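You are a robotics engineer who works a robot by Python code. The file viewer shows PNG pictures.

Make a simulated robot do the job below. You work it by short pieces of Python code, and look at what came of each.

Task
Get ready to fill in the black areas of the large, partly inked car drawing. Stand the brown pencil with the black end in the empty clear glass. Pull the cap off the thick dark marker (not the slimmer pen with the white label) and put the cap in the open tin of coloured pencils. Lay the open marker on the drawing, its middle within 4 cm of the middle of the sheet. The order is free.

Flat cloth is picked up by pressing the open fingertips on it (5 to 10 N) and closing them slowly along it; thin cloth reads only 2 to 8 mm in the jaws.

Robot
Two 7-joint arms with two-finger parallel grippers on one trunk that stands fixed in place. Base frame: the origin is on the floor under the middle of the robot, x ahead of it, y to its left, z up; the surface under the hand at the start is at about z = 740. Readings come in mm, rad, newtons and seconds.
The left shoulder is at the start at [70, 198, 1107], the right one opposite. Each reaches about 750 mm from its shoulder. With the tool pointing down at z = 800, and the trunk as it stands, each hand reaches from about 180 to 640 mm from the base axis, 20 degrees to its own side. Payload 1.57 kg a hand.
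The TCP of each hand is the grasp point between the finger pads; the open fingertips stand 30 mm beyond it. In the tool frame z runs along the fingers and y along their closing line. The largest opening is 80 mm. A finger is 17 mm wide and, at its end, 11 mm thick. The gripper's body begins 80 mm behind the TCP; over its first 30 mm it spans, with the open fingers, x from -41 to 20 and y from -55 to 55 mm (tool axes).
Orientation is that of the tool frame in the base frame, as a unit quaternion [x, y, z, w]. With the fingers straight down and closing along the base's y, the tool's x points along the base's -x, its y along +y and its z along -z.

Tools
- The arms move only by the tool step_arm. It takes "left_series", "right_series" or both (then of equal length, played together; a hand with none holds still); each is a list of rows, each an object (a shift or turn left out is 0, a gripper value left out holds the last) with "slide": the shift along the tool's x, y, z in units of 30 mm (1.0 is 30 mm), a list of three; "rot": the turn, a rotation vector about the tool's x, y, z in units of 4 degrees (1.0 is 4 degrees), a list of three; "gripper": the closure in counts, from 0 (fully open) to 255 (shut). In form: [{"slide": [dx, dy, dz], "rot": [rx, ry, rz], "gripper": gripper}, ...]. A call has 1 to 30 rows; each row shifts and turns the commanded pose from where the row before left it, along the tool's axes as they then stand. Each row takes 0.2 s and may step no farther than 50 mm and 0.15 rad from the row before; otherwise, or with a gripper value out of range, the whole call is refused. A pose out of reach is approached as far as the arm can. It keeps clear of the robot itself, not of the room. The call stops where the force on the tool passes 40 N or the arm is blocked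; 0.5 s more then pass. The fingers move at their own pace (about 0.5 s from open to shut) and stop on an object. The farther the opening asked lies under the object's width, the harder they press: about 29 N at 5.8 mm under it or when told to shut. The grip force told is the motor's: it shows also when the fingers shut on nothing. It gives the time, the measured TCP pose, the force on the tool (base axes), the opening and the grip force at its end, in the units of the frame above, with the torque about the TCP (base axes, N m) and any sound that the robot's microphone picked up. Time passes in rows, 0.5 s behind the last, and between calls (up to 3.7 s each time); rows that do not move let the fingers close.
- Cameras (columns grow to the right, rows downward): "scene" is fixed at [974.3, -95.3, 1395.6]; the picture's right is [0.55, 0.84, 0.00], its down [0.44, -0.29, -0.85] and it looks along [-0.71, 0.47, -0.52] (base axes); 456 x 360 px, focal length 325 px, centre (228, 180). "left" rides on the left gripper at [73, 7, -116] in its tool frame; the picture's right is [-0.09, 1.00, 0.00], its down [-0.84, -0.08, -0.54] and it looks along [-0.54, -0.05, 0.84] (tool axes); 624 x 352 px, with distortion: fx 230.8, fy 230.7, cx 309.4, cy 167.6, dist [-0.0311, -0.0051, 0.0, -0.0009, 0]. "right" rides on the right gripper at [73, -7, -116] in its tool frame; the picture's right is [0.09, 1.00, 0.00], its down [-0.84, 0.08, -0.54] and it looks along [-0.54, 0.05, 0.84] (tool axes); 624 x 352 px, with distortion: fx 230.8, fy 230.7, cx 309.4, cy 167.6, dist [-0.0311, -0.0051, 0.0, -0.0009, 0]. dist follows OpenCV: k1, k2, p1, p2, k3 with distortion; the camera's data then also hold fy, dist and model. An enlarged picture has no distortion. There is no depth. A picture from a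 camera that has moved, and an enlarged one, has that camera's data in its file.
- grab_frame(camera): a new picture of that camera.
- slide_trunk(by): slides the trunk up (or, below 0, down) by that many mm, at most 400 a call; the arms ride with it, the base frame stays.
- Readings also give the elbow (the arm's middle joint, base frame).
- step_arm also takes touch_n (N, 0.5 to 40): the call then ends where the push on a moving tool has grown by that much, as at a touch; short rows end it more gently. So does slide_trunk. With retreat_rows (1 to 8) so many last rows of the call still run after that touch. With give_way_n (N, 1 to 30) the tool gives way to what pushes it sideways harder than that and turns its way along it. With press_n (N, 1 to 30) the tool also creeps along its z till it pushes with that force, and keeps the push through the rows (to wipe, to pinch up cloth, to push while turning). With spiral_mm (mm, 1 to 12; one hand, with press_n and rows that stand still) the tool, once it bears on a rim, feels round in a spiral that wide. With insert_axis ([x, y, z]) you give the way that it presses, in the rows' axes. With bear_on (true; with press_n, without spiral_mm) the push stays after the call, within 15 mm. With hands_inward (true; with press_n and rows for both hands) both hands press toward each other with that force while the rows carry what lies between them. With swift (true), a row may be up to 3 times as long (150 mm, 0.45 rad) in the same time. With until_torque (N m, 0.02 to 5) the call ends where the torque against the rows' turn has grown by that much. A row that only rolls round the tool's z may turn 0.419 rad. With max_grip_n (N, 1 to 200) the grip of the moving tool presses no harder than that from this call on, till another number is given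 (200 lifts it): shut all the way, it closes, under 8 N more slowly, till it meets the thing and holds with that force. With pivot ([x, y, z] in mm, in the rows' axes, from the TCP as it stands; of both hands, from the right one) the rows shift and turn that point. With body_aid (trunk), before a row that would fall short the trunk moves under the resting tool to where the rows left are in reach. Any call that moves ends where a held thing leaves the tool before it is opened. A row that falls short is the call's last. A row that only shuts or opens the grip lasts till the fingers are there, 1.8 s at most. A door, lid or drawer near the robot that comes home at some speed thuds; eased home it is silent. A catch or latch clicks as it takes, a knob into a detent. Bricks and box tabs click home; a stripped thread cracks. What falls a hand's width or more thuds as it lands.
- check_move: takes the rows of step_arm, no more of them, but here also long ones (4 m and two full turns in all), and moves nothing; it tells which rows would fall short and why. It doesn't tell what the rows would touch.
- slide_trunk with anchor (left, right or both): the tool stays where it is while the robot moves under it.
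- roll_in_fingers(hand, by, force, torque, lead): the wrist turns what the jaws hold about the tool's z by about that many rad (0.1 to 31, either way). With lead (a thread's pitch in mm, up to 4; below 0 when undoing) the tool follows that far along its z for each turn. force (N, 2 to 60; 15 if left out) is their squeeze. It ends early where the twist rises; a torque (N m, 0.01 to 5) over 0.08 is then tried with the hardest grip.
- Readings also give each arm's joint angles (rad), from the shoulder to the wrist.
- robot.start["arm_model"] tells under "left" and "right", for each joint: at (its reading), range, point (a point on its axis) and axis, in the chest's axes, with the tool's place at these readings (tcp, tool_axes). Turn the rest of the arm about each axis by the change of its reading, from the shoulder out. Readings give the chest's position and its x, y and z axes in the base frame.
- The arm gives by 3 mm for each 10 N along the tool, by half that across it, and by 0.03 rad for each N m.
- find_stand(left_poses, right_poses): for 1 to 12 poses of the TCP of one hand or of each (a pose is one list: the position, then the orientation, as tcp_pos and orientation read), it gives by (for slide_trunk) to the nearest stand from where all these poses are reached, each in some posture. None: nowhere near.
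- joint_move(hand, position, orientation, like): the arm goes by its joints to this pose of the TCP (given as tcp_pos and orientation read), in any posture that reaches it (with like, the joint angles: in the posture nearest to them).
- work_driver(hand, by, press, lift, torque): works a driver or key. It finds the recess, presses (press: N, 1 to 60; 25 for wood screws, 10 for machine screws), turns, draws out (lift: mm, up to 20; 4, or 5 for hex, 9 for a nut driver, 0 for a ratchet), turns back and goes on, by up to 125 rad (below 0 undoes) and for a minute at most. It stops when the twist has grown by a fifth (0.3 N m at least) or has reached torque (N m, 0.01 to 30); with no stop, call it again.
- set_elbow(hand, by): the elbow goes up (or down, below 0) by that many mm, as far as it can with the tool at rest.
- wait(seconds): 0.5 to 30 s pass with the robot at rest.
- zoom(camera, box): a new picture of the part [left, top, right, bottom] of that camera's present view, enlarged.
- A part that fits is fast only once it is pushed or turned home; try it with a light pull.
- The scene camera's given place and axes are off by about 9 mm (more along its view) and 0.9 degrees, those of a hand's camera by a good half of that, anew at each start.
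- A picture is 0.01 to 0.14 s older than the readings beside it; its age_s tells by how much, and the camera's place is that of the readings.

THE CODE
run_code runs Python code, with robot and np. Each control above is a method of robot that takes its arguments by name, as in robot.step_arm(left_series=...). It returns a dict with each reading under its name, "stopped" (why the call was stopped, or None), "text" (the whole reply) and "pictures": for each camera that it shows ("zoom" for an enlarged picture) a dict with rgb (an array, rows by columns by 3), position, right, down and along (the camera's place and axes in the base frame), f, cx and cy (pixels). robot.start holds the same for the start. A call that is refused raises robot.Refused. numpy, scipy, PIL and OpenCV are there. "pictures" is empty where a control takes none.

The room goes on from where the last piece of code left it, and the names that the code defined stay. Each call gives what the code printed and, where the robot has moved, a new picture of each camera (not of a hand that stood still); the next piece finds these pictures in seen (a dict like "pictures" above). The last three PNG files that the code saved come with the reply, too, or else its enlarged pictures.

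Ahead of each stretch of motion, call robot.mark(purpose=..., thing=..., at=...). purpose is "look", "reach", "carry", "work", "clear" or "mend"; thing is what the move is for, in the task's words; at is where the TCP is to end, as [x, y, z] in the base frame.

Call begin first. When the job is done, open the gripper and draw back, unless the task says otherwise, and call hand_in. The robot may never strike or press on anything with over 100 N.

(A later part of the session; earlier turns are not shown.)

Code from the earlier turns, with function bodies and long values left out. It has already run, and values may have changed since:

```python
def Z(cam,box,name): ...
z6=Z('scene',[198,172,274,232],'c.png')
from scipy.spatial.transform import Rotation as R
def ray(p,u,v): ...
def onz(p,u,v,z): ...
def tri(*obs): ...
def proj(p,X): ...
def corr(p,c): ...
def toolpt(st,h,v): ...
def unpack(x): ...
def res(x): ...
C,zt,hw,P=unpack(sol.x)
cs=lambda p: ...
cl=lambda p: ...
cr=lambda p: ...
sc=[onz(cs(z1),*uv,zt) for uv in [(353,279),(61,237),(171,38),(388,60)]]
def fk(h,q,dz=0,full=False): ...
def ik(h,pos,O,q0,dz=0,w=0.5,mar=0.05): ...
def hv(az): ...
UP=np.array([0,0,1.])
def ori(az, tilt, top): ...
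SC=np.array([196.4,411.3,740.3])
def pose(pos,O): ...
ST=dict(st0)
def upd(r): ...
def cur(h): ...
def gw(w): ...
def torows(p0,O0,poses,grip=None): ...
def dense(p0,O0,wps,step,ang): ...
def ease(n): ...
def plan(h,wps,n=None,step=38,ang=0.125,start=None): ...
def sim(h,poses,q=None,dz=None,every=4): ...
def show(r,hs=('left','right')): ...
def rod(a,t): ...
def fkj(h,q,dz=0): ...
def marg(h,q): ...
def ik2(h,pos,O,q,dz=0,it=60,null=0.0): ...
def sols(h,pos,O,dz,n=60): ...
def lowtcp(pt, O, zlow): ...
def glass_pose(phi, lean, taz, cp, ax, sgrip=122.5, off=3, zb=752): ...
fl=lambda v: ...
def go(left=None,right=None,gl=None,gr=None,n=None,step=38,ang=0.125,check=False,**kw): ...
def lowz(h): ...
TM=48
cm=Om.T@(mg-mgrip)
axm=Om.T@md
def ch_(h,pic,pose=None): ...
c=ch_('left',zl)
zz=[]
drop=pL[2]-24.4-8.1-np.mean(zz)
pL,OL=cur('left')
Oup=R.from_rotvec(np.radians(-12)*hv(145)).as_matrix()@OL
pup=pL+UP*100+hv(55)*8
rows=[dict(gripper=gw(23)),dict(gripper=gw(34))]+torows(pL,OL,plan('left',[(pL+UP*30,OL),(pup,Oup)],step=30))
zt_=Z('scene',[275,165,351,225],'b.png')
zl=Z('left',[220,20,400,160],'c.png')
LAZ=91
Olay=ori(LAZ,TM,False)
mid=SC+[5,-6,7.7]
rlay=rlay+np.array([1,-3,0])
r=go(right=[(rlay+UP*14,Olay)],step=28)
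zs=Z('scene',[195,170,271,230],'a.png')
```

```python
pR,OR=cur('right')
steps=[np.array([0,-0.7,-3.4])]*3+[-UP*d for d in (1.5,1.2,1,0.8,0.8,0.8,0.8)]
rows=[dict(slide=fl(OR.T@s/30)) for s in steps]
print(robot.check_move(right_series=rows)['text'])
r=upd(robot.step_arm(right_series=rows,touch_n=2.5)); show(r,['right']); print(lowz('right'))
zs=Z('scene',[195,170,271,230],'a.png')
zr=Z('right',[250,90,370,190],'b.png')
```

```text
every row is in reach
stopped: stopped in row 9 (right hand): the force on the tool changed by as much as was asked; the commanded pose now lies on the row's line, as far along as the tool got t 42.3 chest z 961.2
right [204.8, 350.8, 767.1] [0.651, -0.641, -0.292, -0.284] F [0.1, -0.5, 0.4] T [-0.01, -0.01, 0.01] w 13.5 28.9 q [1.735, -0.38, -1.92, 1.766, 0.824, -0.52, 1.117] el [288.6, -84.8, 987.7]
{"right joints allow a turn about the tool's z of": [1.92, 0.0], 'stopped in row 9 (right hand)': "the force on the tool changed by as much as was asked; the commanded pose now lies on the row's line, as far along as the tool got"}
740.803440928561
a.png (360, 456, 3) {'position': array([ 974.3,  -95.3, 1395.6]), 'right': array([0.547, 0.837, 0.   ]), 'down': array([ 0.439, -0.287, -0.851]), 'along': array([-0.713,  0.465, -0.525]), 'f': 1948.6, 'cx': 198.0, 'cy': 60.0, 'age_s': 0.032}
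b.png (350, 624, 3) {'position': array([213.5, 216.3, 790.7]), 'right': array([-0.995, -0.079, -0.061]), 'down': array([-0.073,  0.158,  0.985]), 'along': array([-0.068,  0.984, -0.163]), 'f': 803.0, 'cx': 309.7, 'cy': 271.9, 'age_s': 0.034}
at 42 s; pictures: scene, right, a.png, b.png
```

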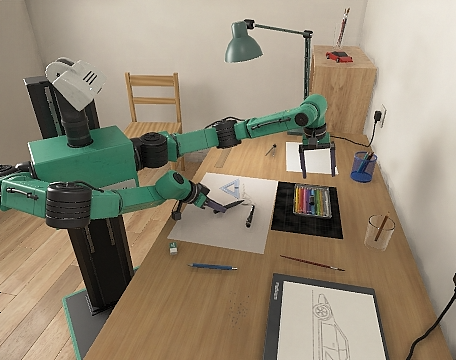

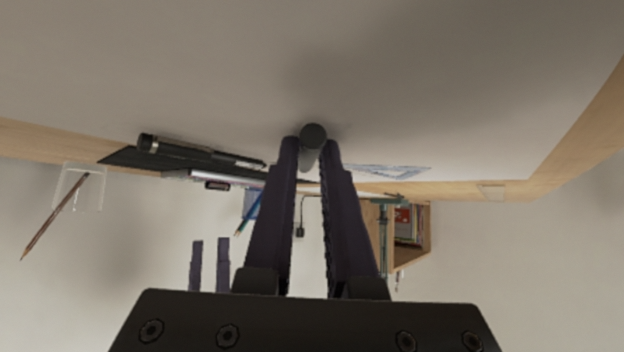

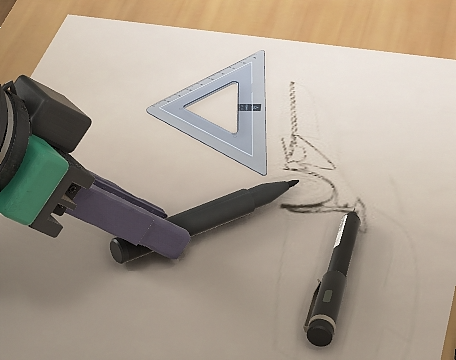

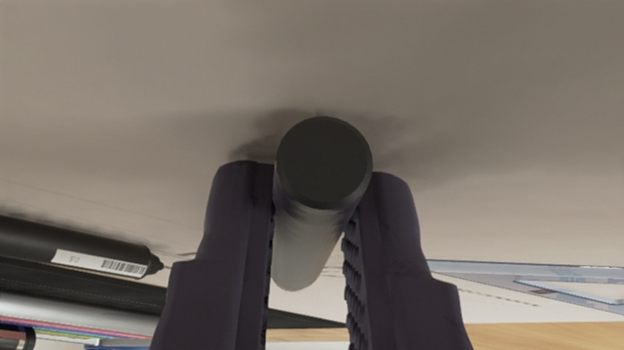

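```python
pR,OR=cur('right'); rclear=pR+np.array([60,-90,100])
robot.mark(purpose='clear',thing='open marker on the drawing',at=fl(rclear))
r=upd(robot.step_arm(right_series=[dict(gripper=gw(17.5)),dict(slide=[0,0,0]),dict(slide=[0,0,0]),dict(gripper=gw(23))])); show(r,['right'])
zr=Z('right',[250,90,370,190],'b.png')
```

```text
stopped: None t 43.8 chest z 961.2
right [204.8, 350.6, 767.6] [0.652, -0.64, -0.288, -0.288] F [-1.0, -0.3, 0.8] T [-0.02, 0.0, -0.04] w 22.4 0.2 q [1.733, -0.382, -1.92, 1.77, 0.812, -0.531, 1.122] el [291.0, -84.9, 988.4]
{'left_mean force': [0.05, -0.04, -0.09], 'right_mean force': [0.09, 0.07, 0.1], "right joints allow a turn about the tool's z of": [1.92, 0.0]}
b.png (350, 624, 3) {'position': array([214.1, 215.7, 791.2]), 'right': array([-0.994, -0.08 , -0.074]), 'down': array([-0.086,  0.156,  0.984]), 'along': array([-0.067,  0.985, -0.162]), 'f': 803.0, 'cx': 309.7, 'cy': 271.9, 'age_s': 0.044}
at 44 s; pictures: scene, right, b.png
```

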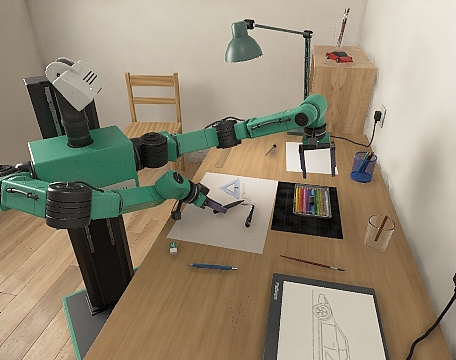

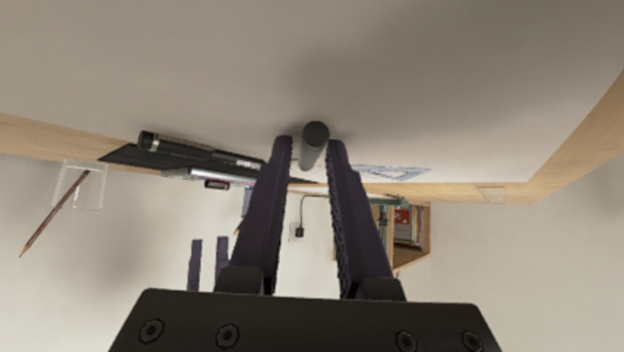

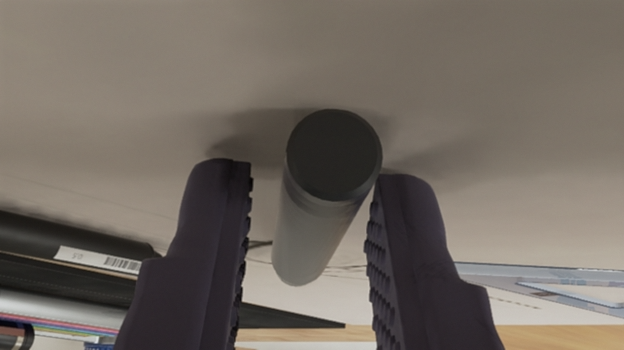

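```python
zr2=Z('right',[250,90,370,190],'b.png')
pR,OR=cur('right')
wpc=[(pR-OR[:,2]*30+UP*10,OR),(rclear,OR)]
go(right=wpc,check=True,step=30)
```

```text
b.png (350, 624, 3) {'position': array([214. , 215.8, 791.3]), 'right': array([-0.994, -0.08 , -0.074]), 'down': array([-0.086,  0.157,  0.984]), 'along': array([-0.067,  0.984, -0.163]), 'f': 803.0, 'cx': 309.7, 'cy': 271.9, 'age_s': 0.042}
7 every row is in reach
at 48 s; pictures: scene, b.png
```

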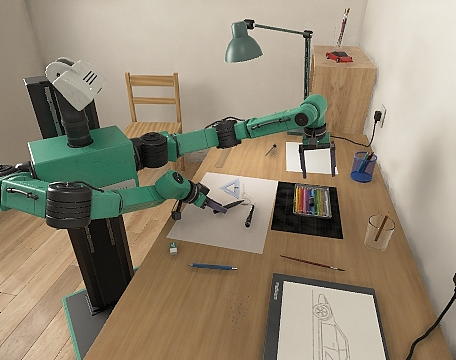

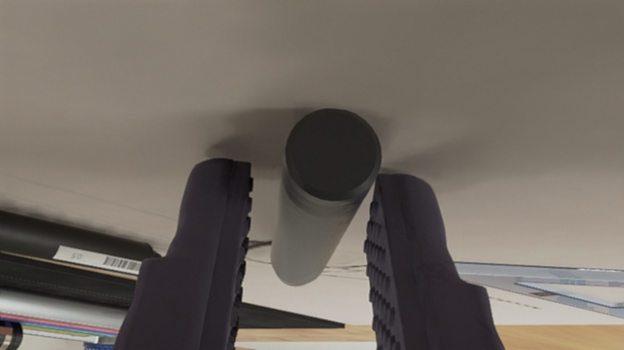

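```python
rows=torows(pR,OR,plan('right',wpc,step=30)); rows[0]['gripper']=gw(30); rows[1]['gripper']=0
r=upd(robot.step_arm(right_series=rows)); show(r)
f1=Z('scene',[160,160,290,280],'a.png')
f2=Z('scene',[260,150,410,290],'b.png')
f3=Z('scene',[195,170,271,230],'c.png')
```

```text
stopped: None t 54.0 chest z 962.0
left [348.7, 652.9, 885.2] [0.918, -0.383, 0.024, -0.102] F [-0.8, -0.6, -0.2] T [0.01, 0.0, 0.02] w 79.7 0.0 q [1.463, 1.513, -0.991, 1.199, 1.26, -1.826, 1.951] el [108.2, 444.5, 974.1]
right [264.1, 259.6, 865.3] [0.652, -0.64, -0.288, -0.286] F [-1.0, -0.1, 0.0] T [0.01, 0.01, -0.02] w 80.0 0.0 q [2.063, 0.063, -1.782, 2.11, 1.316, -0.45, 0.789] el [294.2, -186.1, 1075.3]
{"right joints allow a turn about the tool's z of": [2.793, -6.109]}
a.png (360, 456, 3) {'position': array([ 974.3,  -95.3, 1395.6]), 'right': array([0.547, 0.837, 0.   ]), 'down': array([ 0.439, -0.287, -0.851]), 'along': array([-0.713,  0.465, -0.525]), 'f': 974.3, 'cx': 237.0, 'cy': 60.0, 'age_s': 0.047}
b.png (360, 456, 3) {'position': array([ 974.3,  -95.3, 1395.6]), 'right': array([0.547, 0.837, 0.   ]), 'down': array([ 0.439, -0.287, -0.851]), 'along': array([-0.713,  0.465, -0.525]), 'f': 835.1, 'cx': -47.1, 'cy': 77.1, 'age_s': 0.047}
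c.png (360, 456, 3) {'position': array([ 974.3,  -95.3, 1395.6]), 'right': array([0.547, 0.837, 0.   ]), 'down': array([ 0.439, -0.287, -0.851]), 'along': array([-0.713,  0.465, -0.525]), 'f': 1948.6, 'cx': 198.0, 'cy': 60.0, 'age_s': 0.047}
at 54 s; pictures: scene, right, a.png, b.png, c.png
```

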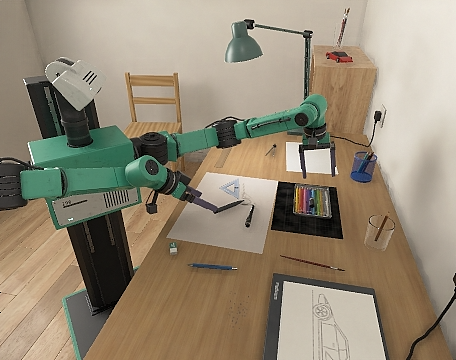

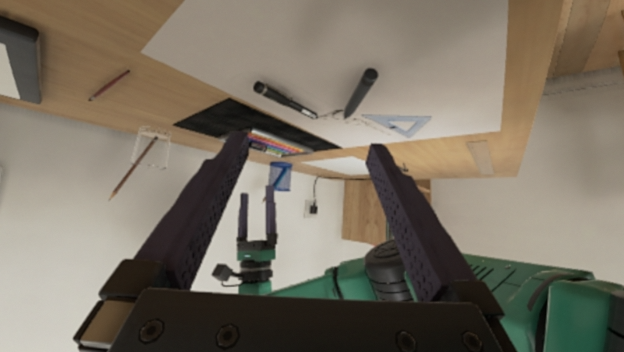

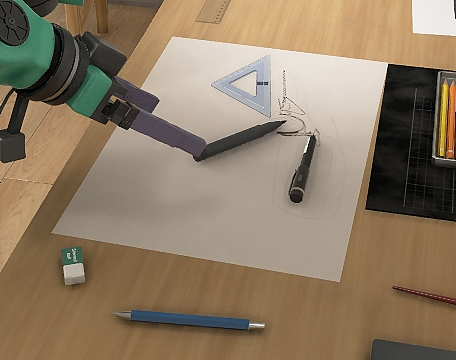

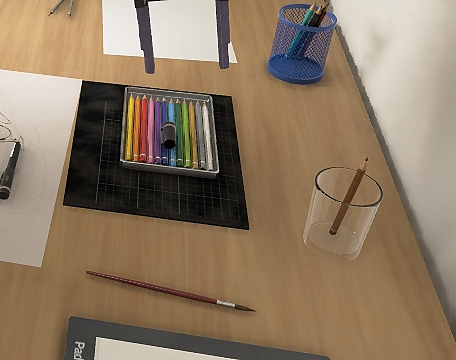

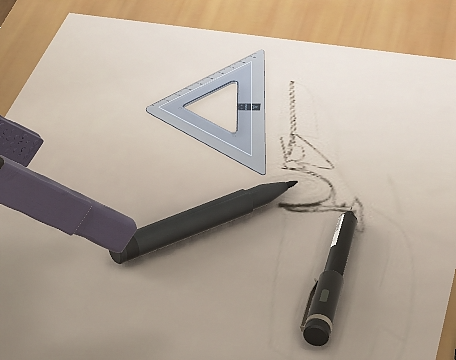

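```python
sc2=np.array([onz(cs(f1),*uv,zt) for uv in [(339,281),(51,233),(172,36),(388,63)]]); sc1=np.array(sc)
an=lambda s:np.degrees(np.arctan2(*((s[2]+s[3]-s[0]-s[1])[[1,0]])))
print('sheet shift',np.linalg.norm(sc2.mean(0)-sc1.mean(0)),'turn',an(sc2)-an(sc1))
m=(onz(cs(f3),117,252,748)+onz(cs(f3),298,182,748))/2
print('marker middle',m,'off',np.linalg.norm((m-sc2.mean(0))[:2]))
print('slim pen',onz(cs(f3),315,337,zt+6)-onz(cs(z6),315,322,zt+6))
f4=Z('scene',[195,170,271,230],'c.png')
f5=Z('right',[90,50,450,220],'b.png')
```

```text
sheet shift 6.2000833637862796 turn -1.7432664575561319
marker middle [205.441 401.329 748.   ] off 13.59876253724073
slim pen [-3.181 -9.436  0.   ]
c.png (360, 456, 3) {'position': array([ 974.3,  -95.3, 1395.6]), 'right': array([0.547, 0.837, 0.   ]), 'down': array([ 0.439, -0.287, -0.851]), 'along': array([-0.713,  0.465, -0.525]), 'f': 1948.6, 'cx': 198.0, 'cy': 60.0, 'age_s': 0.047}
b.png (350, 624, 3) {'position': array([273.1, 125.1, 889.1]), 'right': array([-0.994, -0.079, -0.071]), 'down': array([-0.082,  0.158,  0.984]), 'along': array([-0.066,  0.984, -0.164]), 'f': 385.0, 'cx': 383.3, 'cy': 232.5, 'age_s': 0.015}
at 54 s; pictures: c.png, b.png
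```

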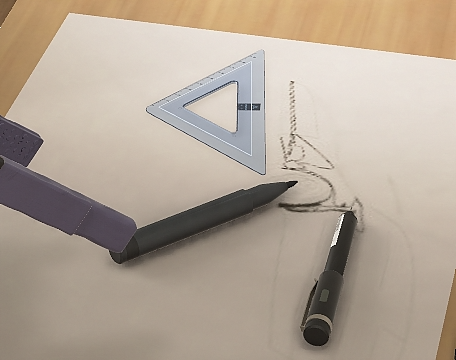

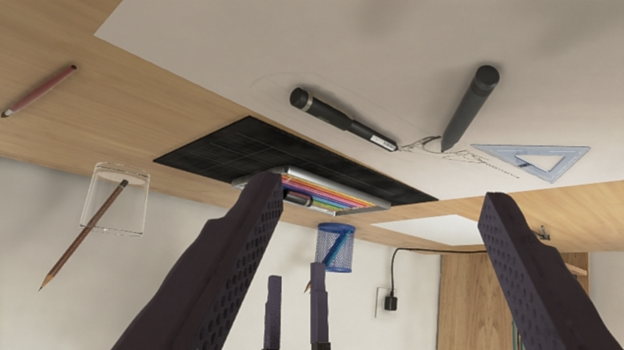

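Request:
hand_in()

```text
Handed in.
```

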